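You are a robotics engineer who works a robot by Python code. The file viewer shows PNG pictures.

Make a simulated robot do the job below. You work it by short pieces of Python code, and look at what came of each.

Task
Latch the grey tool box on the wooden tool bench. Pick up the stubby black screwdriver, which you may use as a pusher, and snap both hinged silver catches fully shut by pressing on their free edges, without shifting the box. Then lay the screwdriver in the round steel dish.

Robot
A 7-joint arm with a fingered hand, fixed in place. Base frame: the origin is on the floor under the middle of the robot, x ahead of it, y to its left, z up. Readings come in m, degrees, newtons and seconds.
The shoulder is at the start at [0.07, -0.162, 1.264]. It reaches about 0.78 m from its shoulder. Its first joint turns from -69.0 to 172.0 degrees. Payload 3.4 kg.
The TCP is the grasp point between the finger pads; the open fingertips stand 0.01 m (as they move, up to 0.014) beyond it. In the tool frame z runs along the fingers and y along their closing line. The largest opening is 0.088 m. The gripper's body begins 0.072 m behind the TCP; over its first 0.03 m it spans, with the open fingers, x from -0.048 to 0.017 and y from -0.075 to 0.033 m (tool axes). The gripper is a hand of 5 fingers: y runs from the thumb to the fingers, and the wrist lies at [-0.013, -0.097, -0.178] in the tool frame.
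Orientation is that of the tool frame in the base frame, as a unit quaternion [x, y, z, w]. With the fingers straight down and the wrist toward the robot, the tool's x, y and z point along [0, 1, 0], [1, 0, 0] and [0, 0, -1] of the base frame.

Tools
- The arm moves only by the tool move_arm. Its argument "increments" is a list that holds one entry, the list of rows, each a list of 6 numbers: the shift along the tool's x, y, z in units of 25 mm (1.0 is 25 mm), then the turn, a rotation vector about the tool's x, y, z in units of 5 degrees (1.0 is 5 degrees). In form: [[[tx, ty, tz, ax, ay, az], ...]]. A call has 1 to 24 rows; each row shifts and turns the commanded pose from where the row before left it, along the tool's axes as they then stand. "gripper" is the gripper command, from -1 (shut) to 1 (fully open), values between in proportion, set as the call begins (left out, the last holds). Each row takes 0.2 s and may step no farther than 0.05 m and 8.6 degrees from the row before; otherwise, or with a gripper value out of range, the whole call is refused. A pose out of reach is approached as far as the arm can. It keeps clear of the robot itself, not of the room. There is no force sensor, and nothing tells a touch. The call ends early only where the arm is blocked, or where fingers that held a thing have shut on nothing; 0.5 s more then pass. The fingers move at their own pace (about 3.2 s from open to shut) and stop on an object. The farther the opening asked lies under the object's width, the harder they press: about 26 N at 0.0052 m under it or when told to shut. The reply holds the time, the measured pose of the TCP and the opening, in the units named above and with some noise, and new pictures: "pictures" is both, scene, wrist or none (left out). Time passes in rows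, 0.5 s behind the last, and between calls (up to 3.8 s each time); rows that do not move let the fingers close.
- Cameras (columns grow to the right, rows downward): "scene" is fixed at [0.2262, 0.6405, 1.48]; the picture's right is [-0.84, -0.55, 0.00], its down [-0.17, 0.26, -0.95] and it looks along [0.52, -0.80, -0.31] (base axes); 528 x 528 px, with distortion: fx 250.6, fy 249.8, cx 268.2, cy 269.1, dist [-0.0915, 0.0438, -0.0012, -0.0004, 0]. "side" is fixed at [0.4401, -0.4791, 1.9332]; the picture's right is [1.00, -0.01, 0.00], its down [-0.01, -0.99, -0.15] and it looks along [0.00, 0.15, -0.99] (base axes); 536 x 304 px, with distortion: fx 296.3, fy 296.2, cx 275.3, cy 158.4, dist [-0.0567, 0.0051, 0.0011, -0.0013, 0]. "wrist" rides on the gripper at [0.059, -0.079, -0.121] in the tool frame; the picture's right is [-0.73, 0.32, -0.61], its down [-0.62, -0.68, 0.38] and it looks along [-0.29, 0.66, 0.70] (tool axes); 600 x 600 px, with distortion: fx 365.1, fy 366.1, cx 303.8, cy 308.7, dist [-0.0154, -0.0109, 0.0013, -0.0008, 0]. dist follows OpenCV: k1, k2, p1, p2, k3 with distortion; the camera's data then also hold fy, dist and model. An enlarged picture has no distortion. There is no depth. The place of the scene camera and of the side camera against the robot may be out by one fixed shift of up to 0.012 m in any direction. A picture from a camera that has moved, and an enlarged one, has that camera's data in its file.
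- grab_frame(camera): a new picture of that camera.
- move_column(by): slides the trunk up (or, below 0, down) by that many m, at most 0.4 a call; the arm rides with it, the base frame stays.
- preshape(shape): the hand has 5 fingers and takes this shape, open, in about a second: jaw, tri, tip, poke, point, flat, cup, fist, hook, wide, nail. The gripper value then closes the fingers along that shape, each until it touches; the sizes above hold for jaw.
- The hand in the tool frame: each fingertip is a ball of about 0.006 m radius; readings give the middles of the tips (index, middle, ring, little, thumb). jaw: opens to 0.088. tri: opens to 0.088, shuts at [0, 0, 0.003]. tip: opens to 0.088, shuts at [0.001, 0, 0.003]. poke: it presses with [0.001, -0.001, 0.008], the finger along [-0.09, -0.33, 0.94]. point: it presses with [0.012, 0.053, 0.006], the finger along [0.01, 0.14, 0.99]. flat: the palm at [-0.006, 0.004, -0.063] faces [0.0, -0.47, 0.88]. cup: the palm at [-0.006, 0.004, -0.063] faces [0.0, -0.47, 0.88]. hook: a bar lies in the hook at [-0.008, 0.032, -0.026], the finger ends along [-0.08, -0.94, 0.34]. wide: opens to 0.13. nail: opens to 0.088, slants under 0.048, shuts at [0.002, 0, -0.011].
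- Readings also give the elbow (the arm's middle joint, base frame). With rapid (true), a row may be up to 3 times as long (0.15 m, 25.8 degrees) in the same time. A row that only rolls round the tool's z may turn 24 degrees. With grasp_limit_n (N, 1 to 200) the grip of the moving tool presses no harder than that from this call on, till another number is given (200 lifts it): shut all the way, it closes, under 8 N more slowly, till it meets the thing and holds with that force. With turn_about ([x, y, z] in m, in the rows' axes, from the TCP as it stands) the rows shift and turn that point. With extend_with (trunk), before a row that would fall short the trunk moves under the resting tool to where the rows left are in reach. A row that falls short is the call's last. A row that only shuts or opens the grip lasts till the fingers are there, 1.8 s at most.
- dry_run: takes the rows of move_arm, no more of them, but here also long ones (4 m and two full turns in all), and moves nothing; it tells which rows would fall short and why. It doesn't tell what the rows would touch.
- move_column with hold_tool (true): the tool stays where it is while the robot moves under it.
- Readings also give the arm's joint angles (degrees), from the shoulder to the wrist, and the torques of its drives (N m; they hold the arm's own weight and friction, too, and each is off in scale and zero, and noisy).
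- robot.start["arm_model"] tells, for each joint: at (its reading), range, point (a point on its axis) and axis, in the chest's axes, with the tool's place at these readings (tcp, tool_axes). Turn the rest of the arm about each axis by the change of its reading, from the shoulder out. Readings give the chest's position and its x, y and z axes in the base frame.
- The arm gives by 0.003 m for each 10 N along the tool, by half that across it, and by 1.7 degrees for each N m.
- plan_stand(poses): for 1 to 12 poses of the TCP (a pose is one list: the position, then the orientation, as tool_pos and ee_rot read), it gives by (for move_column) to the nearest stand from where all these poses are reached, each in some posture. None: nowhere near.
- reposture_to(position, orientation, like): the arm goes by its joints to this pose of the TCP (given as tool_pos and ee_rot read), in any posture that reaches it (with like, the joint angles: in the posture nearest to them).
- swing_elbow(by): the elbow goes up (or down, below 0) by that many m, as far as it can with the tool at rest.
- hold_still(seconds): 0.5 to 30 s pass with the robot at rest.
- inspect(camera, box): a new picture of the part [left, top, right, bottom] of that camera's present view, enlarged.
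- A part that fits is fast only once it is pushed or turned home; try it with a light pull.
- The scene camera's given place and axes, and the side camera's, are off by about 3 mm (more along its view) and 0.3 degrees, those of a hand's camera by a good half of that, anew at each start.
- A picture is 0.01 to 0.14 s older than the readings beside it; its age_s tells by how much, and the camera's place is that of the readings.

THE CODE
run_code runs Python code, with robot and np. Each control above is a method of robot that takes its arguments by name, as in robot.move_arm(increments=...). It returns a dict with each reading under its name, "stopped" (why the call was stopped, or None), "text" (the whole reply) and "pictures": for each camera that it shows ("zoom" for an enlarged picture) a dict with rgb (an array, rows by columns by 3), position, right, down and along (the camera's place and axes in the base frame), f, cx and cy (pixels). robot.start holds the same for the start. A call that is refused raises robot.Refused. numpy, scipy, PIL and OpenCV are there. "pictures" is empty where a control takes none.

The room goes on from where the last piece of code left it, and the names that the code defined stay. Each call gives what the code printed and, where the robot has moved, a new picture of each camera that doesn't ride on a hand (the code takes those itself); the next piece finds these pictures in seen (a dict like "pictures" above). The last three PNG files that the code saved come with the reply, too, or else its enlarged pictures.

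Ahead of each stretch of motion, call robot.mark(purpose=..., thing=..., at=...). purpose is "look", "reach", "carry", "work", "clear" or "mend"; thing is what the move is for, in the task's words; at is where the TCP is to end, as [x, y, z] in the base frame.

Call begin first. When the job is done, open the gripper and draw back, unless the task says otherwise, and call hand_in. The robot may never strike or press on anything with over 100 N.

Request:
begin()

```text
The code runs in /workdir/runs/start0.
time_s: 0.0
tool_pos: [0.3485, -0.1877, 1.2347]
ee_rot: [0.708, 0.707, 0.001, 0.0]
gripper_width: 0.0877
shape: jaw
fingertips: [[0.0047, 0.0495, 0.0025], [-0.0096, 0.049, 0.0032], [-0.0222, 0.0498, 0.0003], [-0.0364, 0.048, -0.016], [0.0005, -0.0507, 0.001]]
joint angles: [1.6, 127.9, 26.3, 143.4, -82.6, 57.1, -108.7]
joint torques: [3.93, 6.42, 2.91, -3.4, -0.4, -0.11, -0.01]
elbow: [0.0899, -0.3981, 1.4651]
trunk travel left (down, up): [-0.75, 0.19]
chest position: [-0.0013, -0.0041, 1.2643]
chest axes: [[1.0, -0.0002, 0.0001], [0.0002, 1.0, 0.0019], [-0.0001, -0.0019, 1.0]]
at 0 s; pictures: scene, side
```

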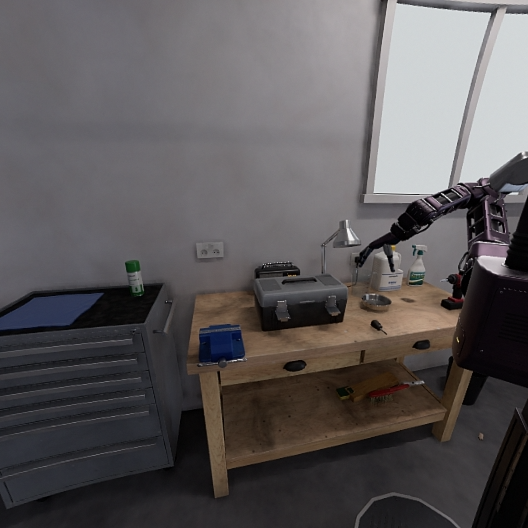

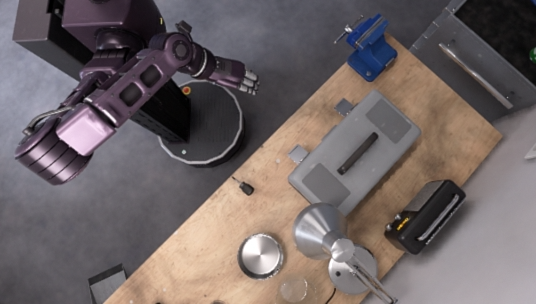

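```python
print(robot.start.keys())
print(robot.start['arm_model'])
for k,v in robot.start['pictures'].items():
    print(k,{a:b for a,b in v.items() if a!='rgb'})
from PIL import Image
def save(p,name):
    Image.fromarray(p['rgb']).save(name)
r=robot.inspect(camera='scene',box=[240,255,360,345]); z1=r['pictures']['zoom']; save(z1,'a.png'); print({a:b for a,b in z1.items() if a!='rgb'}, z1['rgb'].shape)
r=robot.inspect(camera='side',box=[270,80,430,220]); z2=r['pictures']['zoom']; save(z2,'b.png'); print({a:b for a,b in z2.items() if a!='rgb'}, z2['rgb'].shape)
r=robot.grab_frame(camera='wrist'); w=r['pictures']['wrist']; save(w,'c.png');print({a:b for a,b in w.items() if a!='rgb'})
```

```text
dict_keys(['stopped', 'text', 'time_s', 'tool_pos', 'ee_rot', 'gripper_width', 'shape', 'fingertips', 'joint angles', 'joint torques', 'elbow', 'trunk travel left (down, up)', 'chest position', 'chest axes', 'pictures', 'arm_model'])
{'at': [1.59, 127.93, 26.27, 143.43, -82.59, 57.11, -108.7], 'range': [[-66.0, 170.0], [-23.0, 147.0], [-147.0, 147.0], [2.0, 144.0], [-164.0, 164.0], [-81.0, 81.0], [-172.0, 172.0]], 'point': [[0.0701, -0.0927, 0.0002], [0.0701, -0.1593, 0.0003], [0.0685, -0.2323, 0.0574], [0.0901, -0.3948, 0.2012], [0.1554, -0.3355, 0.1975], [0.2516, -0.1944, 0.1492], [0.2848, -0.1945, 0.1053]], 'axis': [[0.0, -1.0, 0.0019], [-0.9996, -0.0001, -0.0277], [-0.017, -0.7876, 0.6159], [-0.4621, 0.5525, 0.6937], [0.542, 0.7951, -0.2722], [-0.7557, 0.3194, -0.5717], [0.603, -0.0012, -0.7977]], 'slides': [False, False, False, False, False, False, False], 'tcp': [0.3488, -0.1821, -0.0285], 'tool_axes': [[-0.0003, 1.0, -0.0018], [1.0, 0.0003, 0.0015], [0.0015, -0.0018, -1.0]]}
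scene {'position': array([0.2262, 0.6405, 1.48  ]), 'right': array([-0.8364, -0.5481,  0.    ]), 'down': array([-0.1698,  0.2591, -0.9508]), 'along': array([ 0.5211, -0.7953, -0.3098]), 'f': 250.6, 'cx': 268.2, 'cy': 269.1, 'fy': 249.8, 'dist': array([-0.0915,  0.0438, -0.0012, -0.0004,  0.    ]), 'model': 'radial', 'age_s': 0.061}
wrist {'position': array([ 0.2702, -0.1282,  1.3571]), 'right': array([ 0.3236, -0.7257,  0.6072]), 'down': array([-0.6803, -0.6244, -0.3838]), 'along': array([ 0.6576, -0.2889, -0.6958]), 'f': 365.1, 'cx': 303.8, 'cy': 308.7, 'fy': 366.1, 'dist': array([-0.0154, -0.0109,  0.0013, -0.0008,  0.    ]), 'model': 'radial', 'age_s': 0.036}
side {'position': array([ 0.4401, -0.4791,  1.9332]), 'right': array([ 1.    , -0.0075,  0.    ]), 'down': array([-0.0074, -0.9886, -0.1506]), 'along': array([ 0.0011,  0.1506, -0.9886]), 'f': 296.3, 'cx': 275.3, 'cy': 158.4, 'fy': 296.2, 'dist': array([-0.0567,  0.0051,  0.0011, -0.0013,  0.    ]), 'model': 'radial', 'age_s': 0.091}
{'position': array([0.2262, 0.6405, 1.48  ]), 'right': array([-0.8364, -0.5481,  0.    ]), 'down': array([-0.1698,  0.2591, -0.9508]), 'along': array([ 0.5211, -0.7953, -0.3098]), 'f': 1083.4, 'cx': 122.8, 'cy': 126.6, 'age_s': 0.061} (528, 528, 3)
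{'position': array([ 0.4401, -0.4791,  1.9332]), 'right': array([ 1.    , -0.0075,  0.    ]), 'down': array([-0.0074, -0.9886, -0.1506]), 'along': array([ 0.0011,  0.1506, -0.9886]), 'f': 634.7, 'cx': 104.0, 'cy': 171.9, 'age_s': 0.091} (306, 536, 3)
{'position': array([ 0.2702, -0.1282,  1.3571]), 'right': array([ 0.3236, -0.7257,  0.6072]), 'down': array([-0.6803, -0.6244, -0.3838]), 'along': array([ 0.6576, -0.2889, -0.6958]), 'f': 365.1, 'cx': 303.8, 'cy': 308.7, 'fy': 366.1, 'dist': array([-0.0154, -0.0109,  0.0013, -0.0008,  0.    ]), 'model': 'radial', 'age_s': 0.036}
at 0 s; pictures: a.png, b.png, c.png
```

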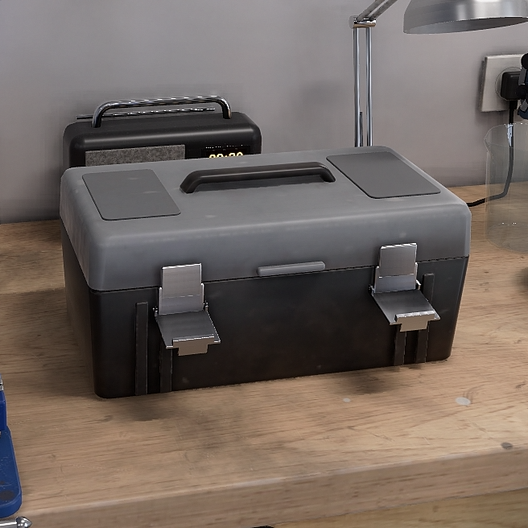

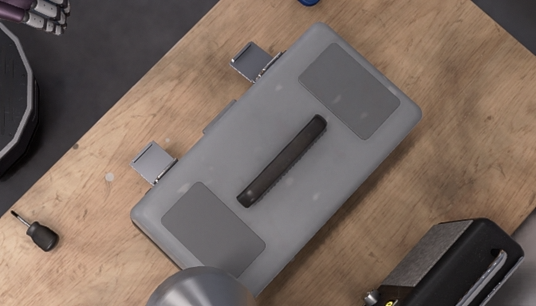

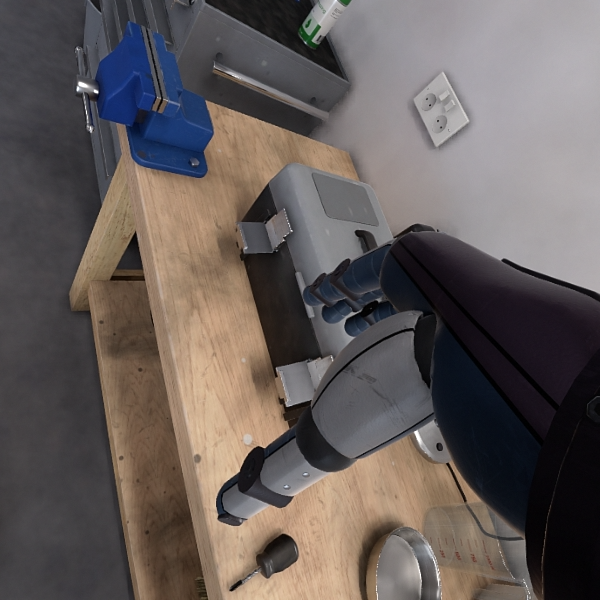

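```python
import cv2
from scipy.spatial.transform import Rotation as Rot
def ray(p,uv):
    K=np.array([[p['f'],0,p['cx']],[0,p.get('fy',p['f']),p['cy']],[0,0,1]],float)
    d=np.array(p.get('dist',np.zeros(5)),float)
    x,y=cv2.undistortPointsIter(np.array([[uv]],float),K,d,None,None,(3,50,1e-9))[0,0]
    v=np.array(p['right'])*x+np.array(p['down'])*y+np.array(p['along'])
    return np.array(p['position'],float),v/np.linalg.norm(v)
def proj(p,X):
    X=np.atleast_2d(np.array(X,float))-p['position']
    C=np.stack([X@p['right'],X@p['down'],X@p['along']],1)
    K=np.array([[p['f'],0,p['cx']],[0,p.get('fy',p['f']),p['cy']],[0,0,1]],float)
    d=np.array(p.get('dist',np.zeros(5)),float)
    return cv2.projectPoints(C,np.zeros(3),np.zeros(3),K,d)[0][:,0]
def tri(*obs):
    A=np.zeros((3,3));b=np.zeros(3);rs=[]
    for p,uv in obs:
        o,v=ray(p,uv);M=np.eye(3)-np.outer(v,v);A+=M;b+=M@o;rs.append((o,M))
    X=np.linalg.solve(A,b)
    return X,[round(float(np.linalg.norm(M@(X-o))),4) for o,M in rs]
def onz(p,uv,z):
    o,v=ray(p,uv);return o+v*(z-o[2])/v[2]
def zoom(cam,box,name=None,scale=1):
    z=robot.inspect(camera=cam,box=box)['pictures']['zoom']
    if name:
        im=Image.fromarray(z['rgb'])
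        if scale!=1: im=im.resize((int(im.width*scale),int(im.height*scale)),Image.LANCZOS)
        im.save(name)
    return z
np.set_printoptions(precision=4,suppress=True)
sL=zoom('scene',[264,293,304,333],'a.png')
sR=zoom('scene',[313,287,353,327],'b.png')
sS=zoom('scene',[355,285,405,340],'c.png')
```

```text
at 0 s; pictures: a.png, b.png, c.png
```

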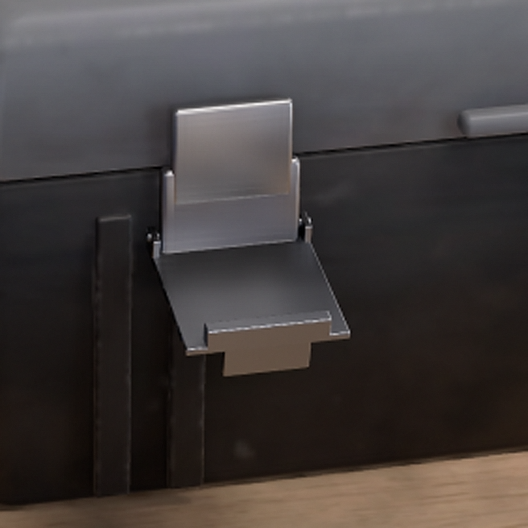

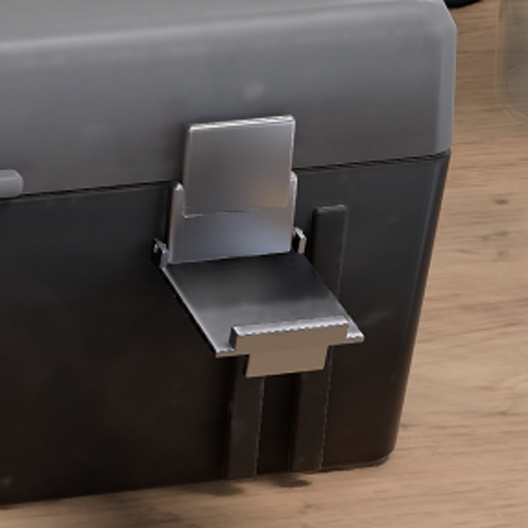

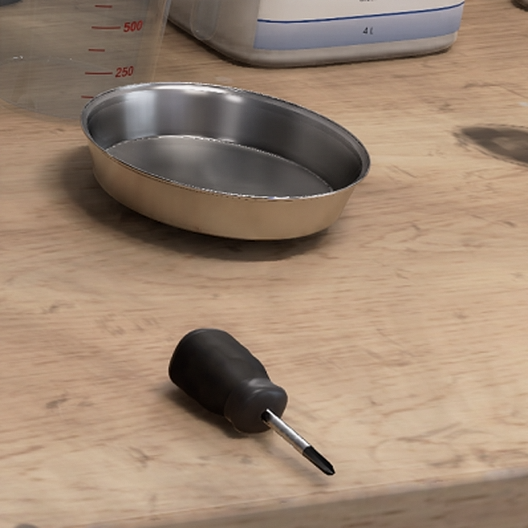

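```python
dL=zoom('side',[315,88,385,128],'a.png')
dR=zoom('side',[265,135,335,175],'b.png')
dS=zoom('side',[210,166,280,206],'c.png')
```

```text
at 0 s; pictures: a.png, b.png, c.png
```

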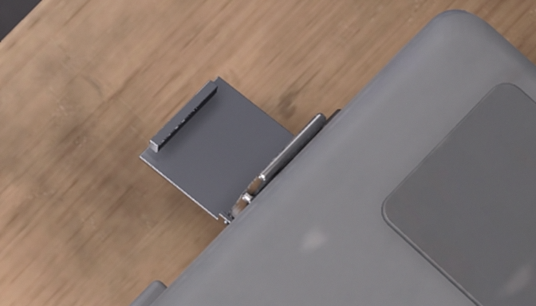

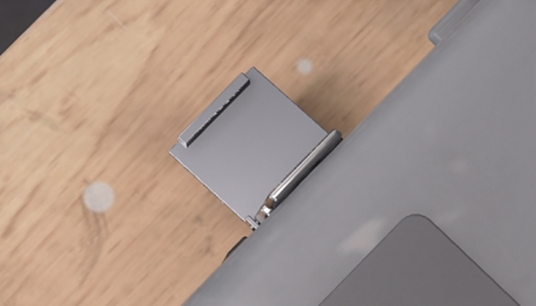

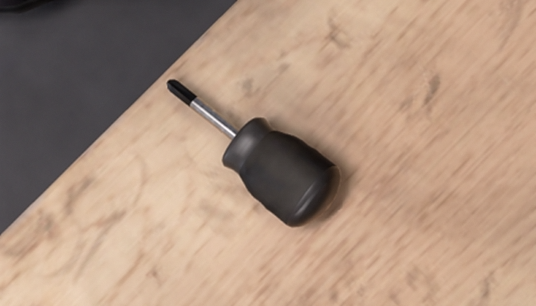

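```python
wL=zoom('wrist',[220,185,320,285],'a.png')
wR=zoom('wrist',[255,330,355,430],'b.png')
wS=zoom('wrist',[215,500,315,600],'c.png')
```

```text
at 0 s; pictures: a.png, b.png, c.png
```

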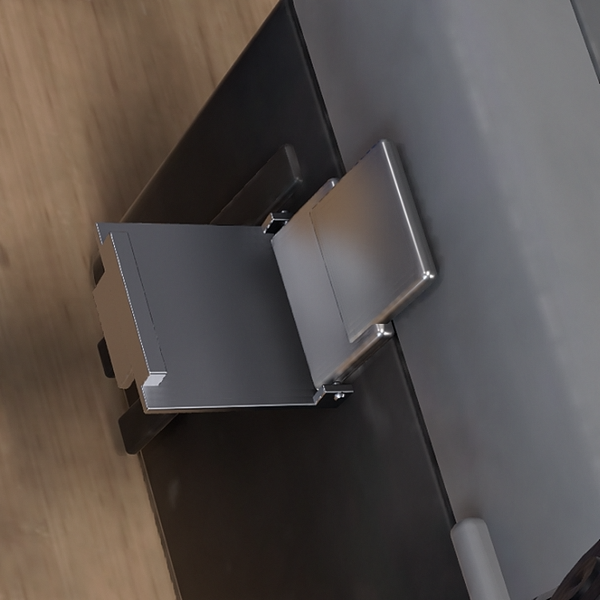

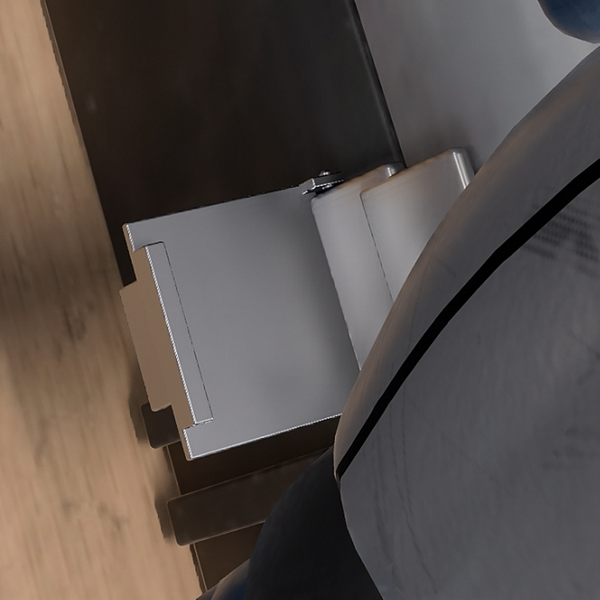

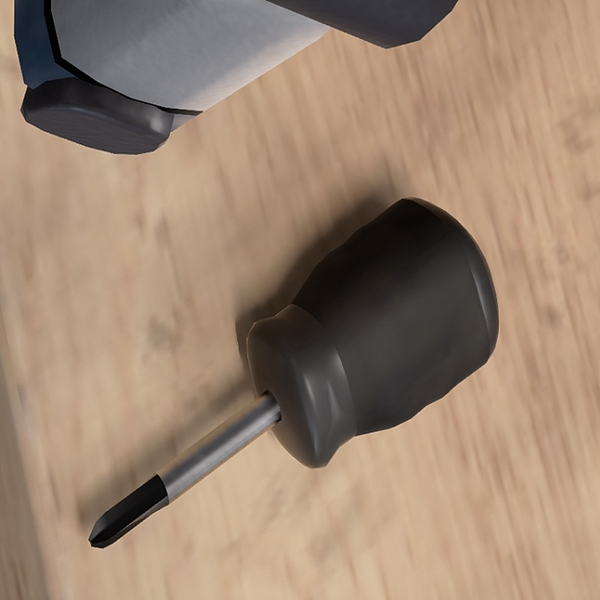

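```python
P={
'Lf_l':[(sL,(187,351)),(dL,(218,77)),(wL,(97,224))],
'Lf_r':[(sL,(350,333)),(dL,(140,156)),(wL,(146,408))],
'Lt_l':[(sL,(176,110)),(dL,(322,115)),(wL,(385,141))],
'Lt_r':[(sL,(291,100)),(dL,(261,178)),(wL,(430,275))],
'Lh_l':[(sL,(150,237)),(wL,(284,214))],
'Lh_r':[(sL,(308,221)),(dL,(228,220)),(wL,(338,397))],
'Rf_l':[(sR,(217,353)),(dR,(253,67)),(wR,(126,225))],
'Rf_r':[(sR,(363,337)),(dR,(169,151)),(wR,(190,458))],
'Rt_l':[(sR,(189,125)),(dR,(337,132)),(wR,(457,151))],
'Rt_r':[(sR,(292,117)),(dR,(271,201))],
'Rh_l':[(sR,(158,247)),(wR,(324,175))],
'tip':[(sS,(333,472)),(dS,(168,82)),(wS,(91,544))],
'join':[(sS,(266,414)),(dS,(236,136)),(wS,(273,405))],
}
for k,o in P.items():
    print(k,*tri(*o), '| fixed',*tri(*o[:2]))
```

```text
Lf_l [ 0.6775 -0.128   0.9739] [0.0037, 0.0031, 0.0039] | fixed [ 0.6774 -0.1252  0.9754] [0.0024, 0.0024]
Lf_r [ 0.6405 -0.1645  0.9745] [0.0035, 0.0026, 0.0033] | fixed [ 0.6407 -0.1622  0.9757] [0.0024, 0.0024]
Lt_l [ 0.7058 -0.1663  1.032 ] [0.0037, 0.0025, 0.0039] | fixed [ 0.7059 -0.164   1.0339] [0.0021, 0.0021]
Lt_r [ 0.6791 -0.1932  1.0321] [0.0037, 0.0024, 0.0033] | fixed [ 0.6793 -0.1911  1.0335] [0.0024, 0.0024]
Lh_l [ 0.7169 -0.1653  0.9844] [0.0023, 0.0023] | fixed [ 0.7169 -0.1653  0.9844] [0.0023, 0.0023]
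Lh_r [ 0.6748 -0.1989  0.9881] [0.0037, 0.0025, 0.004] | fixed [ 0.6752 -0.1964  0.9898] [0.0021, 0.0021]
Rf_l [ 0.5195 -0.2851  0.9753] [0.0037, 0.0028, 0.0018] | fixed [ 0.5197 -0.2838  0.9753] [0.0031, 0.0031]
Rf_r [ 0.4829 -0.3214  0.9758] [0.0037, 0.003, 0.0013] | fixed [ 0.4831 -0.3205  0.9756] [0.0033, 0.0033]
Rt_l [ 0.5479 -0.3235  1.0336] [0.0039, 0.0023, 0.0017] | fixed [ 0.5484 -0.3228  1.0344] [0.003, 0.003]
Rt_r [ 0.5219 -0.3505  1.0334] [0.0037, 0.0037] | fixed [ 0.5219 -0.3505  1.0334] [0.0037, 0.0037]
Rh_l [ 0.5571 -0.3218  0.9867] [0.0019, 0.0019] | fixed [ 0.5571 -0.3218  0.9867] [0.0019, 0.0019]
tip [ 0.2934 -0.3849  0.897 ] [0.0034, 0.005, 0.0019] | fixed [ 0.2924 -0.3846  0.8965] [0.0042, 0.0042]
join [ 0.326  -0.41    0.9025] [0.0037, 0.0055, 0.0021] | fixed [ 0.3249 -0.4099  0.9018] [0.0046, 0.0046]
at 0 s; pictures: none, as the robot has not moved
```

```python
sA=zoom('scene',[310,205,440,335],'a.png',1.6)
dA=zoom('side',[215,190,415,304],'b.png',1.8)
wA=zoom('wrist',[170,330,440,600],'c.png',1.5)
```

```text
at 0 s; pictures: a.png, b.png, c.png
```

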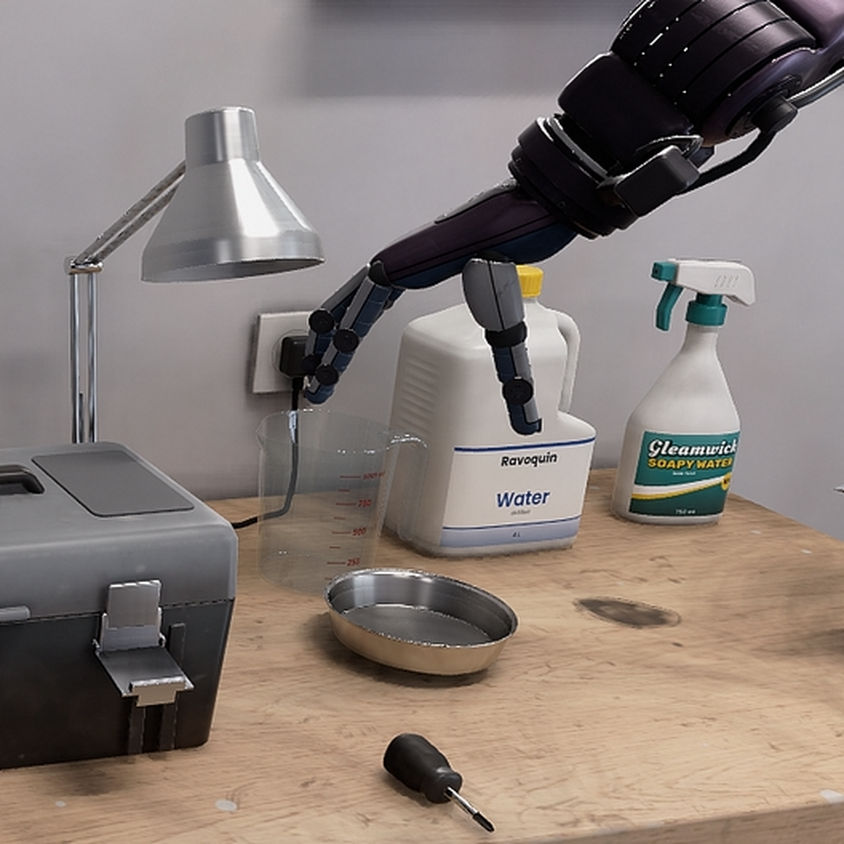

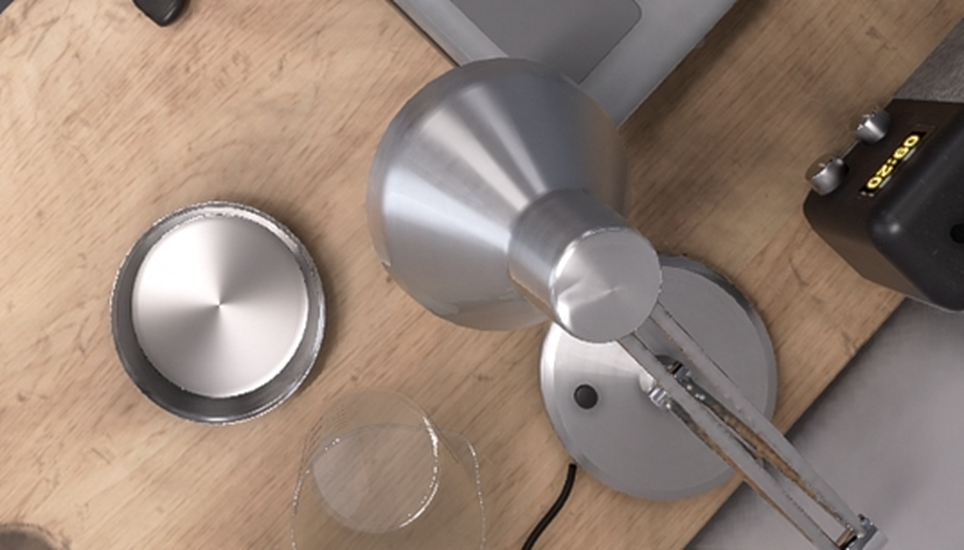

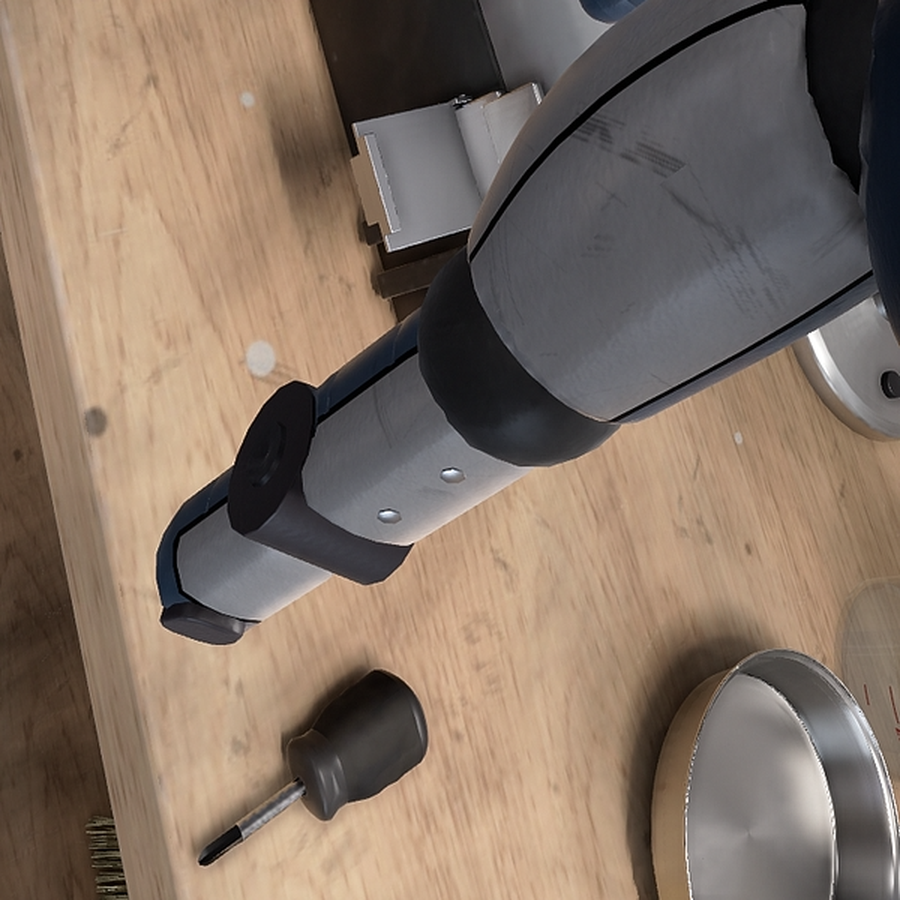

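```python
sc=lambda uv,s:((uv[0]+.5)/s-.5,(uv[1]+.5)/s-.5)
P['spotA']=[(sA,sc((226,805),1.6)),(dR,(98,197)),(wA,sc((261,358),1.5))]
P['spotB']=[(sA,sc((60,803.5),1.6)),(dR,(305,66)),(wA,sc((247,99),1.5))]
P['dishc']=[(dA,sc((220,305),1.8)),(wA,sc((750,838),1.5))]
P['lampbtn']=[(dA,sc((586,397),1.8)),(wA,sc((897,381),1.5))]
for k in ['spotA','spotB','dishc','lampbtn']: print(k,*tri(*P[k]))
print('shade rim c',tri((sA,sc((233,271),1.6)),(dA,sc((500,194),1.8))))
print('shade top',tri((sA,sc((220,111),1.6)),(dA,sc((607,285),1.8))))
print('dish rim c',tri((sA,sc((421,607),1.6)),(dA,sc((218,312),1.8))))
from scipy.optimize import least_squares
def camname(p):
    if np.allclose(p['position'],robot.start['pictures']['scene']['position']): return 0
    if np.allclose(p['position'],robot.start['pictures']['side']['position']): return 1
    return 2
def corr(p,c):
    i=camname(p); q=dict(p)
    M=np.stack([p['right'],p['down'],p['along']],1)
    t=c[6*i:6*i+3]; w=c[6*i+3:6*i+6]
    q['position']=p['position']+M@t+(c[18:21] if i<2 else 0)
    M=M@Rot.from_rotvec(w).as_matrix()
    q['right'],q['down'],q['along']=M.T
    return q
def BA(P,verbose=True):
    ks=list(P); X0=np.array([tri(*P[k])[0] for k in ks])
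    sig=np.array([.003,.003,.005]+[np.radians(.3)]*3+[.003,.003,.005]+[np.radians(.3)]*3+[.0015,.0015,.0025]+[np.radians(.17)]*3+[.006]*3)
    def res(x):
        c=x[:21]*sig; X=x[21:].reshape(-1,3); r=[x[:21]]
        for k,Xk in zip(ks,X):
            for p,uv in P[k]:
                r.append((proj(corr(p,c),Xk)[0]-uv)/p['f']/(0.0006 if camname(p)<2 else 0.0015))
        return np.concatenate(r)
    s=least_squares(res,np.r_[np.zeros(21),X0.ravel()],x_scale=np.r_[np.ones(21),np.full(X0.size,.002)])
    c=s.x[:21]*sig; X=dict(zip(ks,s.x[21:].reshape(-1,3)))
    if verbose:
        print('cost',s.cost,'n',len(s.fun),'max',np.abs(s.fun[21:]).max(),'\nc',s.x[:21].round(2))
        for k in ks: print(k,X[k])
    return c,X
P.pop('lampbtn')
C,X=BA(P)
```

```text
spotA [ 0.454  -0.3285  0.8902] [0.0041, 0.004, 0.0012]
spotB [ 0.5512 -0.2674  0.8894] [0.0043, 0.0031, 0.0021]
dishc [ 0.3913 -0.6495  0.9002] [0.0024, 0.0024]
lampbtn [ 0.6496 -0.711   0.9121] [0.003, 0.003]
shade rim c (array([ 0.5475, -0.5446,  1.2162]), [0.0017, 0.0017])
shade top (array([ 0.5753, -0.5709,  1.3334]), [0.0032, 0.0032])
dish rim c (array([ 0.3925, -0.6493,  0.9308]), [0.0034, 0.0034])
cost 7.57368411626373 n 109 max 1.0615096172547986 
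c [ 0.08  0.02 -0.33 -0.21  0.47 -0.39  0.42  0.2   0.63 -0.8   0.59  0.09
  0.06  0.01 -0.35  0.31 -0.03  0.23  0.49 -0.05 -0.72]
Lf_l [ 0.6824 -0.131   0.9674]
Lf_r [ 0.6454 -0.1678  0.9678]
Lt_l [ 0.7107 -0.1695  1.0264]
Lt_r [ 0.684  -0.1967  1.0263]
Lh_l [ 0.7169 -0.1647  0.9819]
Lh_r [ 0.6798 -0.2023  0.9819]
Rf_l [ 0.5238 -0.2894  0.9681]
Rf_r [ 0.4869 -0.326   0.9684]
Rt_l [ 0.5522 -0.3281  1.0274]
Rt_r [ 0.5256 -0.3558  1.0268]
Rh_l [ 0.5578 -0.3228  0.9831]
tip [ 0.2955 -0.3899  0.8888]
join [ 0.3285 -0.4152  0.8945]
spotA [ 0.4577 -0.3333  0.8819]
spotB [ 0.5557 -0.2717  0.8814]
dishc [ 0.3957 -0.6549  0.8943]
at 0 s; pictures: none, as the robot has not moved
```

```python
ax=(X['join']-X['tip']); print(np.linalg.norm(ax)); ax/=np.linalg.norm(ax); print(ax, np.degrees(np.arctan2(ax[1],ax[0])), np.degrees(np.arcsin(ax[2])))
d=corr(dS,C)
g=dS['rgb'].astype(float)
m=((g[...,0]<105)&(g[...,0]-g[...,2]<22)).astype(np.uint8)
m[:100]=0;m[:,:215]=0
m=cv2.morphologyEx(m,cv2.MORPH_CLOSE,np.ones((7,7),np.uint8))
cs=max(cv2.findContours(m,cv2.RETR_EXTERNAL,cv2.CHAIN_APPROX_NONE)[0],key=len)[:,0]
pts=np.array([onz(d,c,0.899) for c in cs])
h=np.array([ax[0],ax[1],0]);h/=np.linalg.norm(h);s_=np.cross([0,0,1],h)
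a=(pts-X['tip'])@h;b=(pts-X['tip'])@s_
for t in np.arange(0.040,0.102,0.004):
    k=abs(a-t)<.002
    if k.any(): print(round(t,3),b[k].min().round(4),b[k].max().round(4),(b[k].max()-b[k].min()).round(4))
print(a.min(),a.max())
Image.fromarray(dS['rgb'][50:260,140:380]).resize((960,840),Image.LANCZOS).save('a.png')
AM=robot.start['arm_model']
q0=np.array(AM['at']);RNG=np.array(AM['range']);PT=np.array(AM['point']);AX=np.array(AM['axis']);AX/=np.linalg.norm(AX,axis=1)[:,None]
R0=np.array(AM['tool_axes']).T;T0=np.array(AM['tcp'])
CH=np.array(robot.start['chest position']);CR=np.array(robot.start['chest axes']).T
def fk(q,dz=0):
    R=np.eye(3);t=np.zeros(3);J=[]
    for i in range(7):
        J.append(R@PT[i]+t)
        Ri=Rot.from_rotvec(AX[i]*np.radians(q[i]-q0[i])).as_matrix()
        t=t+R@(PT[i]-Ri@PT[i]);R=R@Ri
    o=CH+[0,0,dz]
    return o+CR@(R@T0+t),CR@R@R0,o+np.array(J)@CR.T
def ik(p,R,qs,dz=0,wmid=0.02):
    mid=RNG.mean(1);half=(RNG[:,1]-RNG[:,0])/2
    def res(q):
        pp,RR,_=fk(q,dz)
        return np.r_[(pp-p)*10,Rot.from_matrix(RR@R.T).as_rotvec()*2,wmid*((q-mid)/half)**3]
    s=least_squares(res,np.clip(qs,RNG[:,0]+.1,RNG[:,1]-.1),bounds=(RNG[:,0],RNG[:,1]),max_nfev=60)
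    return s.x,np.linalg.norm(s.fun[:3])/10,np.degrees(np.linalg.norm(s.fun[3:6])/2)
print(fk(q0))
```

```text
0.04194177247517859
[ 0.7862 -0.6028  0.1363] -37.47813597202797 7.833916568085322
0.04 -0.0081 0.0073 0.0154
0.044 -0.0131 0.012 0.0251
0.048 -0.0129 0.0119 0.0247
0.052 -0.0131 0.0118 0.025
0.056 -0.0146 0.0136 0.0282
0.06 -0.0161 0.015 0.0311
0.064 -0.0169 0.0157 0.0326
0.068 -0.0171 0.0159 0.033
0.072 -0.0175 0.0163 0.0338
0.076 -0.0174 0.0162 0.0336
0.08 -0.0176 0.0162 0.0338
0.084 -0.0176 0.0162 0.0338
0.088 -0.0158 0.0133 0.0291
0.092 -0.0089 0.0057 0.0147
0.027826415700732344 0.09114902749014633
(array([ 0.3475, -0.1862,  1.2355]), array([[-0.0001,  1.    ,  0.0016],
       [ 1.    ,  0.0001,  0.0001],
       [ 0.0001,  0.0016, -1.    ]]), array([[ 0.0688, -0.0968,  1.2643],
       [ 0.0688, -0.1634,  1.2643],
       [ 0.0671, -0.2365,  1.3213],
       [ 0.0887, -0.3993,  1.4648],
       [ 0.154 , -0.34  ,  1.4612],
       [ 0.2502, -0.1988,  1.4132],
       [ 0.2835, -0.1989,  1.3693]]))
at 0 s; pictures: a.png
```

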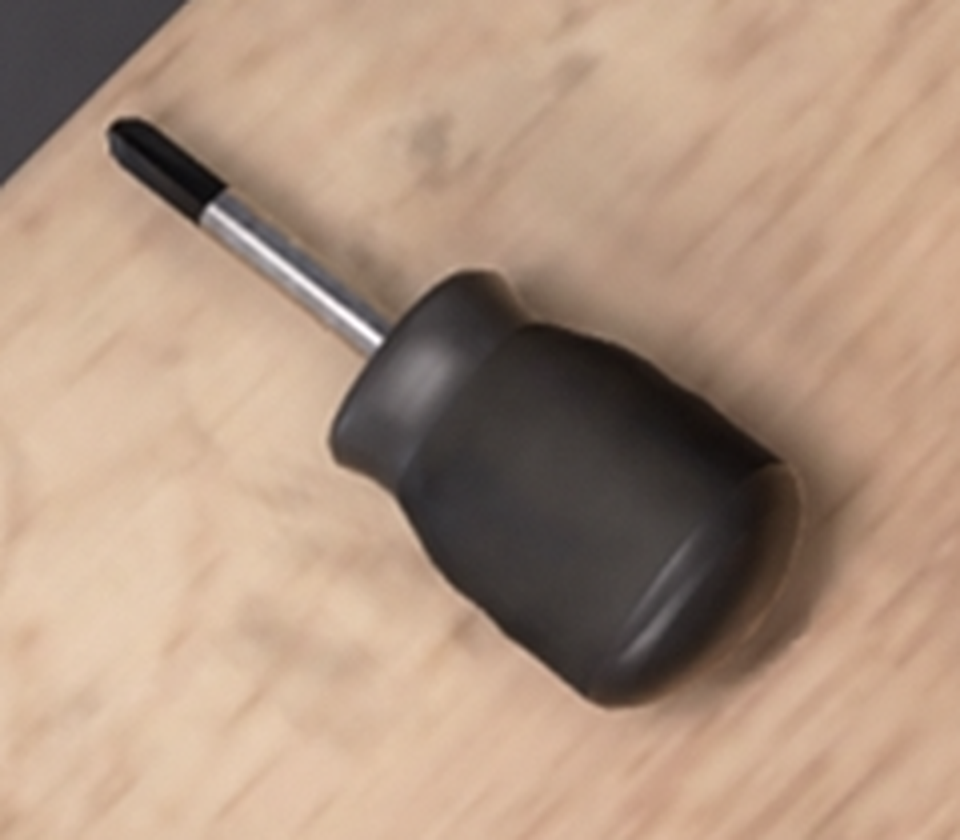

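```python
U=((X['Lf_l']+X['Lf_r']+X['Lt_l']+X['Lt_r'])-(X['Rf_l']+X['Rf_r']+X['Rt_l']+X['Rt_r']));U[2]=0;U/=np.linalg.norm(U)
UP=np.array([0,0,1.]);N=np.cross(UP,U);print(U,N)
def frame(x,z):
    x=np.array(x,float);x/=np.linalg.norm(x);z=np.array(z,float);z=z-x*(z@x);z/=np.linalg.norm(z)
    return np.stack([x,np.cross(z,x),z],1)
Rg=frame(-h,-UP); pg=X['tip']+ax*0.067; pg[2]=0.903; print(pg)
def show(nm,p,R,seeds,dz=0):
    best=None
    for s in seeds:
        q,e,a=ik(p,R,s,dz)
        m=np.min(np.minimum(q-RNG[:,0],RNG[:,1]-q))
        sc_=e*1000+a-0.01*m
        if best is None or sc_<best[0]: best=(sc_,q,e,a,m)
    _,q,e,a,m=best
    J=fk(q,dz)[2]
    print(nm,q.round(0),'err',round(e,4),round(a,1),'margin',round(m),'elbow',J[3].round(2),'wrist',J[5].round(2))
    return q
for dz in [0,-0.05,0.05]:
    print('dz',dz)
    show('grasp',pg,Rg,[q0,[20,60,20,90,-60,30,-120]],dz)
    for roll in [30,45,60,75]:
        z=np.sin(np.radians(roll))*U-np.cos(np.radians(roll))*UP
        Rp=frame(-N,z)
        for nm in 'LR':
            f=(X[nm+'f_l']+X[nm+'f_r'])/2
            show(f'{nm} {roll} s',f+N*0.055-UP*0.02,Rp,[q0,[40,60,20,70,-60,30,30]],dz)
            show(f'{nm} {roll} e',f+N*0.02+UP*0.055,Rp,[q0,[40,60,20,70,-60,30,30]],dz)
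    for yaw in [-45,0,30]:
        show(f'dish {yaw}',np.array([0.395,-0.655,0.91]),frame([np.cos(np.radians(yaw)),np.sin(np.radians(yaw)),0],-UP),[q0,[40,60,20,70,-60,30,30]],dz)
```

```text
[0.7069 0.7073 0.    ] [-0.7073  0.7069  0.    ]
[ 0.3482 -0.4303  0.903 ]
dz 0
grasp [ -58.  117.  -15.   85. -148.  -39. -142.] err 0.0 0.0 margin 8 elbow [ 0.2  -0.44  1.31] wrist [ 0.3  -0.51  1.08]
L 30 s [  87.    9. -122.   37.  -68.   75.  -20.] err 0.0 0.0 margin 6 elbow [ 0.38 -0.19  1.23] wrist [ 0.61 -0.11  1.15]
L 30 e [  95.    3. -147.   24.  -39.   81.  -34.] err 0.0006 0.2 margin 0 elbow [ 0.38 -0.16  1.27] wrist [ 0.64 -0.13  1.22]
R 30 s [  98.   54. -124.   99.  -90.   69.   -1.] err 0.0 0.0 margin 12 elbow [ 0.27 -0.4   1.27] wrist [ 0.45 -0.26  1.15]
R 30 e [-56. 137.  25.  94. -65.  59. -16.] err 0.0 0.0 margin 10 elbow [ 0.28 -0.36  1.38] wrist [ 0.48 -0.29  1.23]
L 45 s [  86.   24. -110.   60.  -81.   61.  -10.] err 0.0 0.0 margin 20 elbow [ 0.36 -0.26  1.23] wrist [ 0.58 -0.14  1.14]
L 45 e [  95.   23. -115.   54.  -69.   67.  -18.] err 0.0 0.0 margin 14 elbow [ 0.36 -0.26  1.28] wrist [ 0.6  -0.17  1.22]
R 45 s [  82.   67. -105.  105.  -98.   62.   -5.] err 0.0 0.0 margin 19 elbow [ 0.21 -0.44  1.24] wrist [ 0.42 -0.3   1.14]
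R 45 e [-51. 128.  21. 101. -66.  45. -20.] err 0.0 0.0 margin 15 elbow [ 0.24 -0.4   1.37] wrist [ 0.44 -0.33  1.22]
L 60 s [ 77.  34. -97.  72. -94.  50.  -6.] err 0.0 0.0 margin 31 elbow [ 0.33 -0.31  1.2 ] wrist [ 0.54 -0.18  1.12]
L 60 e [  88.   35. -101.   69.  -82.   55.  -14.] err 0.0 0.0 margin 26 elbow [ 0.34 -0.32  1.25] wrist [ 0.57 -0.2   1.2 ]
R 60 s [  58.   74.  -81.  107. -100.   49.  -13.] err 0.0 0.0 margin 32 elbow [ 0.17 -0.45  1.21] wrist [ 0.38 -0.33  1.12]
R 60 e [ 79.  76. -90. 104. -88.  58. -19.] err 0.0 0.0 margin 23 elbow [ 0.17 -0.46  1.24] wrist [ 0.41 -0.36  1.2 ]
L 75 s [  64.   40.  -83.   78. -101.   39.  -10.] err 0.0 0.0 margin 42 elbow [ 0.3  -0.34  1.16] wrist [ 0.51 -0.21  1.09]
L 75 e [ 76.  43. -86.  76. -89.  45. -15.] err 0.0 0.0 margin 36 elbow [ 0.31 -0.35  1.2 ] wrist [ 0.54 -0.23  1.16]
R 75 s [ 33.  77. -61. 106. -91.  33. -27.] err 0.0 0.0 margin 38 elbow [ 0.13 -0.46  1.19] wrist [ 0.35 -0.36  1.09]
R 75 e [ 49.  80. -64. 104. -81.  43. -32.] err 0.0 0.0 margin 38 elbow [ 0.13 -0.46  1.22] wrist [ 0.38 -0.39  1.16]
dish -45 [  65.   39.   88.   12. -107.  -70.   93.] err 0.0106 2.9 margin 10 elbow [ 0.27 -0.38  1.17] wrist [ 0.44 -0.56  1.09]
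dish 0 [ 59.  23.  88.  54. -68. -49.  16.] err 0.0 0.0 margin 32 elbow [ 0.3  -0.31  1.13] wrist [ 0.38 -0.56  1.09]
dish 30 [  49.   79.  -80.   60. -119.   36. -116.] err 0.0 0.0 margin 45 elbow [ 0.14 -0.46  1.21] wrist [ 0.34 -0.58  1.09]
dz -0.05
grasp [ -44.  122.  -27.   91. -148.  -41. -140.] err 0.0 0.0 margin 16 elbow [ 0.19 -0.43  1.31] wrist [ 0.3  -0.51  1.08]
L 30 s [  95.   10. -127.   44.  -62.   77.  -18.] err 0.0 0.0 margin 4 elbow [ 0.38 -0.19  1.22] wrist [ 0.61 -0.11  1.15]
L 30 e [ 104.    5. -147.   33.  -38.   81.  -31.] err 0.0025 1.2 margin 0 elbow [ 0.37 -0.17  1.26] wrist [ 0.63 -0.13  1.22]
R 30 s [ 109.   55. -130.  102.  -84.   71.   -2.] err 0.0 0.0 margin 10 elbow [ 0.26 -0.4   1.26] wrist [ 0.45 -0.26  1.15]
R 30 e [-48. 138.  24.  95. -60.  64. -19.] err 0.0 0.0 margin 9 elbow [ 0.26 -0.36  1.35] wrist [ 0.48 -0.29  1.23]
L 45 s [  93.   25. -114.   65.  -76.   63.   -8.] err 0.0 0.0 margin 18 elbow [ 0.36 -0.27  1.22] wrist [ 0.58 -0.14  1.14]
L 45 e [ 102.   23. -119.   55.  -64.   70.  -19.] err 0.0 0.0 margin 11 elbow [ 0.36 -0.26  1.26] wrist [ 0.6  -0.17  1.22]
R 45 s [  95.   68. -110.  109.  -93.   66.   -5.] err 0.0 0.0 margin 15 elbow [ 0.21 -0.44  1.22] wrist [ 0.42 -0.3   1.14]
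R 45 e [-43. 128.  21. 101. -62.  52. -21.] err 0.0 0.0 margin 19 elbow [ 0.22 -0.4   1.34] wrist [ 0.44 -0.33  1.22]
L 60 s [  84.   36. -100.   77.  -90.   53.   -4.] err 0.0 0.0 margin 28 elbow [ 0.33 -0.32  1.18] wrist [ 0.54 -0.18  1.12]
L 60 e [  96.   36. -105.   70.  -77.   58.  -13.] err 0.0 0.0 margin 23 elbow [ 0.34 -0.32  1.23] wrist [ 0.57 -0.2   1.2 ]
R 60 s [ 69.  77. -85. 112. -95.  55. -12.] err 0.0 0.0 margin 26 elbow [ 0.16 -0.46  1.18] wrist [ 0.38 -0.33  1.12]
R 60 e [-38. 119.  15. 106. -60.  39. -29.] err 0.0 0.0 margin 28 elbow [ 0.19 -0.43  1.32] wrist [ 0.41 -0.36  1.2 ]
L 75 s [ 71.  43. -86.  84. -99.  42.  -5.] err 0.0 0.0 margin 39 elbow [ 0.3  -0.35  1.14] wrist [ 0.51 -0.21  1.09]
L 75 e [ 83.  44. -89.  79. -86.  48. -13.] err 0.0 0.0 margin 33 elbow [ 0.31 -0.36  1.19] wrist [ 0.54 -0.23  1.16]
R 75 s [ 39.  81. -60. 111. -89.  38. -24.] err 0.0 0.0 margin 33 elbow [ 0.13 -0.46  1.17] wrist [ 0.35 -0.36  1.09]
R 75 e [ 61.  83. -69. 107. -78.  49. -28.] err 0.0 0.0 margin 32 elbow [ 0.13 -0.47  1.19] wrist [ 0.38 -0.39  1.16]
dish -45 [  71.   40.   87.   12. -110.  -75.   90.] err 0.0037 1.0 margin 6 elbow [ 0.28 -0.38  1.15] wrist [ 0.45 -0.57  1.09]
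dish 0 [ 69.  21.  92.  61. -75. -49.   8.] err 0.0 0.0 margin 32 elbow [ 0.33 -0.3   1.12] wrist [ 0.38 -0.56  1.09]
dish 30 [  48.   85.  -71.   67. -119.   43. -119.] err 0.0 0.0 margin 38 elbow [ 0.12 -0.47  1.18] wrist [ 0.34 -0.58  1.09]
dz 0.05
grasp [ -66.  108.   -0.   85. -161.  -30. -136.] err 0.0169 2.7 margin 0 elbow [ 0.17 -0.46  1.33] wrist [ 0.29 -0.5   1.1 ]
L 30 s [  77.    3. -112.   21.  -77.   76.  -26.] err 0.0001 0.0 margin 5 elbow [ 0.37 -0.15  1.23] wrist [ 0.61 -0.11  1.15]
L 30 e [  85.    1. -133.   14.  -53.   81.  -35.] err 0.0019 0.6 margin 0 elbow [ 0.38 -0.15  1.27] wrist [ 0.63 -0.13  1.23]
R 30 s [  87.   53. -119.   94.  -95.   66.   -1.] err 0.0 0.0 margin 15 elbow [ 0.27 -0.4   1.29] wrist [ 0.45 -0.26  1.15]
R 30 e [ 102.   54. -126.   92.  -85.   70.  -10.] err 0.0 0.0 margin 11 elbow [ 0.27 -0.4   1.34] wrist [ 0.48 -0.29  1.23]
L 45 s [  78.   21. -106.   53.  -85.   59.  -13.] err 0.0 0.0 margin 22 elbow [ 0.36 -0.25  1.24] wrist [ 0.58 -0.14  1.14]
L 45 e [  88.   22. -111.   50.  -75.   64.  -19.] err 0.0 0.0 margin 17 elbow [ 0.36 -0.25  1.29] wrist [ 0.6  -0.17  1.22]
R 45 s [  71.   64.  -99.  100. -103.   58.   -6.] err 0.0 0.0 margin 23 elbow [ 0.22 -0.43  1.26] wrist [ 0.42 -0.3   1.14]
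R 45 e [  89.   66. -108.   98.  -91.   64.  -13.] err 0.0 0.0 margin 17 elbow [ 0.22 -0.43  1.3 ] wrist [ 0.44 -0.33  1.22]
L 60 s [ 69.  31. -93.  65. -96.  47. -11.] err 0.0 0.0 margin 34 elbow [ 0.33 -0.3   1.21] wrist [ 0.54 -0.18  1.12]
L 60 e [ 80.  33. -97.  65. -86.  53. -16.] err 0.0 0.0 margin 28 elbow [ 0.34 -0.31  1.26] wrist [ 0.57 -0.2   1.2 ]
R 60 s [  49.   70.  -77.  101. -104.   45.  -15.] err 0.0 0.0 margin 36 elbow [ 0.17 -0.44  1.23] wrist [ 0.38 -0.33  1.12]
R 60 e [ 66.  74. -85. 101. -92.  53. -21.] err 0.0 0.0 margin 28 elbow [ 0.17 -0.45  1.27] wrist [ 0.41 -0.36  1.2 ]
L 75 s [  58.   36.  -81.   70. -100.   35.  -17.] err 0.0 0.0 margin 46 elbow [ 0.3  -0.32  1.18] wrist [ 0.51 -0.21  1.09]
L 75 e [ 68.  40. -83.  71. -91.  41. -20.] err 0.0 0.0 margin 40 elbow [ 0.31 -0.34  1.22] wrist [ 0.54 -0.23  1.16]
R 75 s [ 30.  72. -62.  99. -91.  28. -33.] err 0.0 0.0 margin 45 elbow [ 0.14 -0.45  1.22] wrist [ 0.35 -0.36  1.09]
R 75 e [ 37.  76. -57. 100. -83.  39. -35.] err 0.0 0.0 margin 42 elbow [ 0.14 -0.46  1.25] wrist [ 0.38 -0.39  1.16]
dish -45 [ 58.  38.  85.  12. -99. -65.  96.] err 0.0204 5.2 margin 10 elbow [ 0.26 -0.37  1.2 ] wrist [ 0.43 -0.55  1.1 ]
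dish 0 [  55.   65.  -91.   42. -120.   48.  -89.] err 0.0 0.0 margin 33 elbow [ 0.2  -0.43  1.22] wrist [ 0.38 -0.56  1.09]
dish 30 [  43.   72.  -78.   49. -117.   29. -117.] err 0.0 0.0 margin 47 elbow [ 0.16 -0.45  1.23] wrist [ 0.34 -0.58  1.09]
at 0 s; pictures: none, as the robot has not moved
```

```python
from scipy.spatial.transform import Slerp
from scipy.interpolate import PchipInterpolator, CubicSpline
cmd=[np.array(robot.start['tool_pos']),Rot.from_quat(robot.start['ee_rot']).as_matrix()]
def rows_of(poses,start=None):
    p,R=start or cmd; rows=[]
    for p2,R2 in poses:
        rows.append(np.r_[R.T@(p2-p)/0.025,np.degrees(Rot.from_matrix(R.T@R2).as_rotvec())/5].tolist());p,R=p2,R2
    return rows
def bez(ctrl,t):
    c=[np.array(a,float) for a in ctrl]
    while len(c)>1: c=[a*(1-t)+b*t for a,b in zip(c,c[1:])]
    return c[0]
def ease(n,k=0.5):
    t=np.arange(1,n+1)/n
    return (1-k)*t+k*(t*t*(3-2*t))
def rlerp(Ra,Rb,t): return Ra@Rot.from_rotvec(Rot.from_matrix(Ra.T@Rb).as_rotvec()*t).as_matrix()
def curve(ctrl,Rb,n,start=None,k=0.5):
    p,R=start or cmd
    return [(bez([p]+list(ctrl),t),rlerp(R,Rb,t)) for t in ease(n,k)]
def chk(rows):
    r=np.array(rows);print(len(r),'rows; max step',(np.linalg.norm(r[:,:3],axis=1).max()*.025).round(4),(np.linalg.norm(r[:,3:],axis=1).max()*5).round(1))
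def go(poses,**kw):
    global cmd,last
    rows=rows_of(poses);chk(rows)
    last=robot.move_arm(increments=[rows],**kw)
    cmd=[poses[-1][0].copy(),poses[-1][1].copy()]
    print(last['text'])
    print('dev',np.array(last['tool_pos'])-cmd[0],np.degrees((Rot.from_quat(last['ee_rot'])*Rot.from_matrix(cmd[1]).inv()).as_rotvec()).round(2))
    return last
pre=pg+UP*0.06
path1=curve([pre+UP*0.12],Rg,1)[:0]+curve([pre+UP*0.13,pre],Rg,14)
rows=rows_of(path1+[(pg,Rg)]);chk(rows)
r=robot.dry_run(increments=[rows]);print(r)
```

```text
15 rows; max step 0.06 4.7
{'stopped': None, 'text': 'would fall short: row 6, 7, 8, 9, 10, 11, 12, 13, 14, 15 (row 6: joint 7 at its end (1 is at the shoulder); short by 0.02 m and 2.0 degrees; another posture of the arm reaches the last pose; with extend_with the robot looks for a place from which the rows are in reach)\nfingertips at the last pose, as now bent (base frame): [[0.375, -0.386, 0.901], [0.386, -0.394, 0.9], [0.398, -0.402, 0.903], [0.407, -0.412, 0.919], [0.319, -0.468, 0.902]]', 'would fall short': 'row 6, 7, 8, 9, 10, 11, 12, 13, 14, 15 (row 6: joint 7 at its end (1 is at the shoulder); short by 0.02 m and 2.0 degrees; another posture of the arm reaches the last pose; with extend_with the robot looks for a place from which the rows are in reach)', 'fingertips at the last pose, as now bent (base frame)': [[0.375, -0.386, 0.901], [0.386, -0.394, 0.9], [0.398, -0.402, 0.903], [0.407, -0.412, 0.919], [0.319, -0.468, 0.902]], 'pictures': {}}
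at 0 s; pictures: scene, side
```

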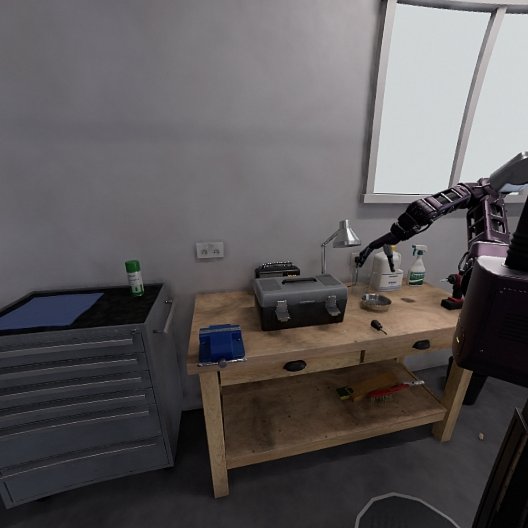

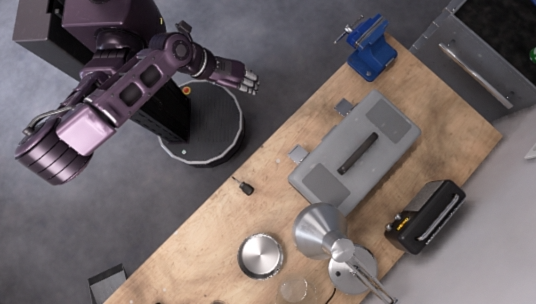

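```python
rng=np.random.default_rng(0)
def ik0(p,R,qs,dz=0,lo=RNG[:,0],hi=RNG[:,1],w=0.001):
    qs=np.clip(qs,lo+.1,hi-.1)
    def res(q):
        pp,RR,_=fk(q,dz)
        return np.r_[(pp-p)*10,Rot.from_matrix(RR@R.T).as_rotvec()*2,w*np.radians(q-qs)]
    s=least_squares(res,qs,bounds=(lo,hi),max_nfev=30)
    return s.x,np.linalg.norm(s.fun[:6])
def family(p,R,n=50,dz=0):
    out=[]
    for i in range(n):
        q,e=ik0(p,R,rng.uniform(RNG[:,0],RNG[:,1]),dz)
        if e<0.003 and all(np.abs(q-o).max()>15 for o in out): out.append(q)
    out.sort(key=lambda q:(q[5]>0,q[2]))
    for q in out: print(q.round(0),'elbow',fk(q,dz)[2][3].round(2))
print('tip fwd');family(pg,Rg)
print('butt fwd');family(pg,frame(h,-UP))
```

```text
tip fwd
[ 101.   88. -141.   85.  146.  -40.  -95.] elbow [ 0.1  -0.47  1.25]
[ 24.  89. -62.  85. 141. -41. -92.] elbow [ 0.09 -0.47  1.24]
[ -59.  118.  -15.   85. -146.  -40. -143.] elbow [ 0.2  -0.44  1.31]
[ -55.  111.  -10.   85. -164.  -36. -131.] elbow [ 0.17 -0.45  1.3 ]
[-24.  82.  -4.  85. 127. -48. -83.] elbow [ 0.08 -0.47  1.21]
[-22.  69.  10.  85. 107. -61. -75.] elbow [ 0.05 -0.45  1.15]
[-13.  54.  21.  85.  90. -78. -72.] elbow [ 0.05 -0.42  1.09]
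[ 106.   41.  147.   85. -106.  -62. -164.] elbow [ 0.29 -0.38  1.3 ]
[  99.   88. -139.   85.  -34.   40.   85.] elbow [ 0.1  -0.47  1.25]
[  72.   89. -111.   85.  -36.   41.   87.] elbow [ 0.1  -0.47  1.24]
[ 55.  89. -94.  85. -37.  41.  87.] elbow [ 0.1  -0.47  1.24]
[ 29.  89. -67.  85. -38.  41.  88.] elbow [ 0.1  -0.47  1.24]
[ 11.  88. -48.  85. -40.  42.  89.] elbow [ 0.09 -0.47  1.24]
[-14.  87. -20.  85. -44.  43.  92.] elbow [ 0.09 -0.47  1.23]
[-23.  73.   6.  85. -67.  57. 104.] elbow [ 0.06 -0.46  1.17]
[-14.  55.  21.  85. -89.  78. 108.] elbow [ 0.05 -0.42  1.09]
[-66.  93.  24.  85. -31.  39.  83.] elbow [ 0.1  -0.47  1.25]
[100.  34. 140.  85.  84.  72.  14.] elbow [ 0.32 -0.35  1.28]
butt fwd
[ 101.   60. -147.   98.   79.  -79.  168.] elbow [ 0.24 -0.42  1.27]
[ 48. -17.  74.  98. -81. -75.  56.] elbow [ 0.3  -0.1   1.07]
[  79.  -15.  114.   98. -109.  -41.   60.] elbow [ 0.37 -0.11  1.19]
[  88.  -10.  126.   98. -125.  -30.   69.] elbow [ 0.38 -0.14  1.24]
[  94.   -4.  136.   98. -147.  -23.   85.] elbow [ 0.38 -0.16  1.27]
[ 100.   61. -145.   98. -102.   80.  -12.] elbow [ 0.23 -0.43  1.27]
[  43.  -15.   67.   98.  103.   81. -122.] elbow [ 0.29 -0.11  1.05]
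[  63.  -18.   93.   98.   87.   59. -125.] elbow [ 0.34 -0.09  1.13]
[  86.  -11.  123.   98.   59.   32. -114.] elbow [ 0.37 -0.13  1.23]
[ 95.  -3. 137.  98.  30.  23. -92.] elbow [ 0.38 -0.17  1.27]
[ 98.   0. 141.  98.  14.  21. -79.] elbow [ 0.38 -0.18  1.29]
[101.   4. 147.  98.  -6.  20. -62.] elbow [ 0.37 -0.2   1.3 ]
at 0 s; pictures: none, as the robot has not moved
```

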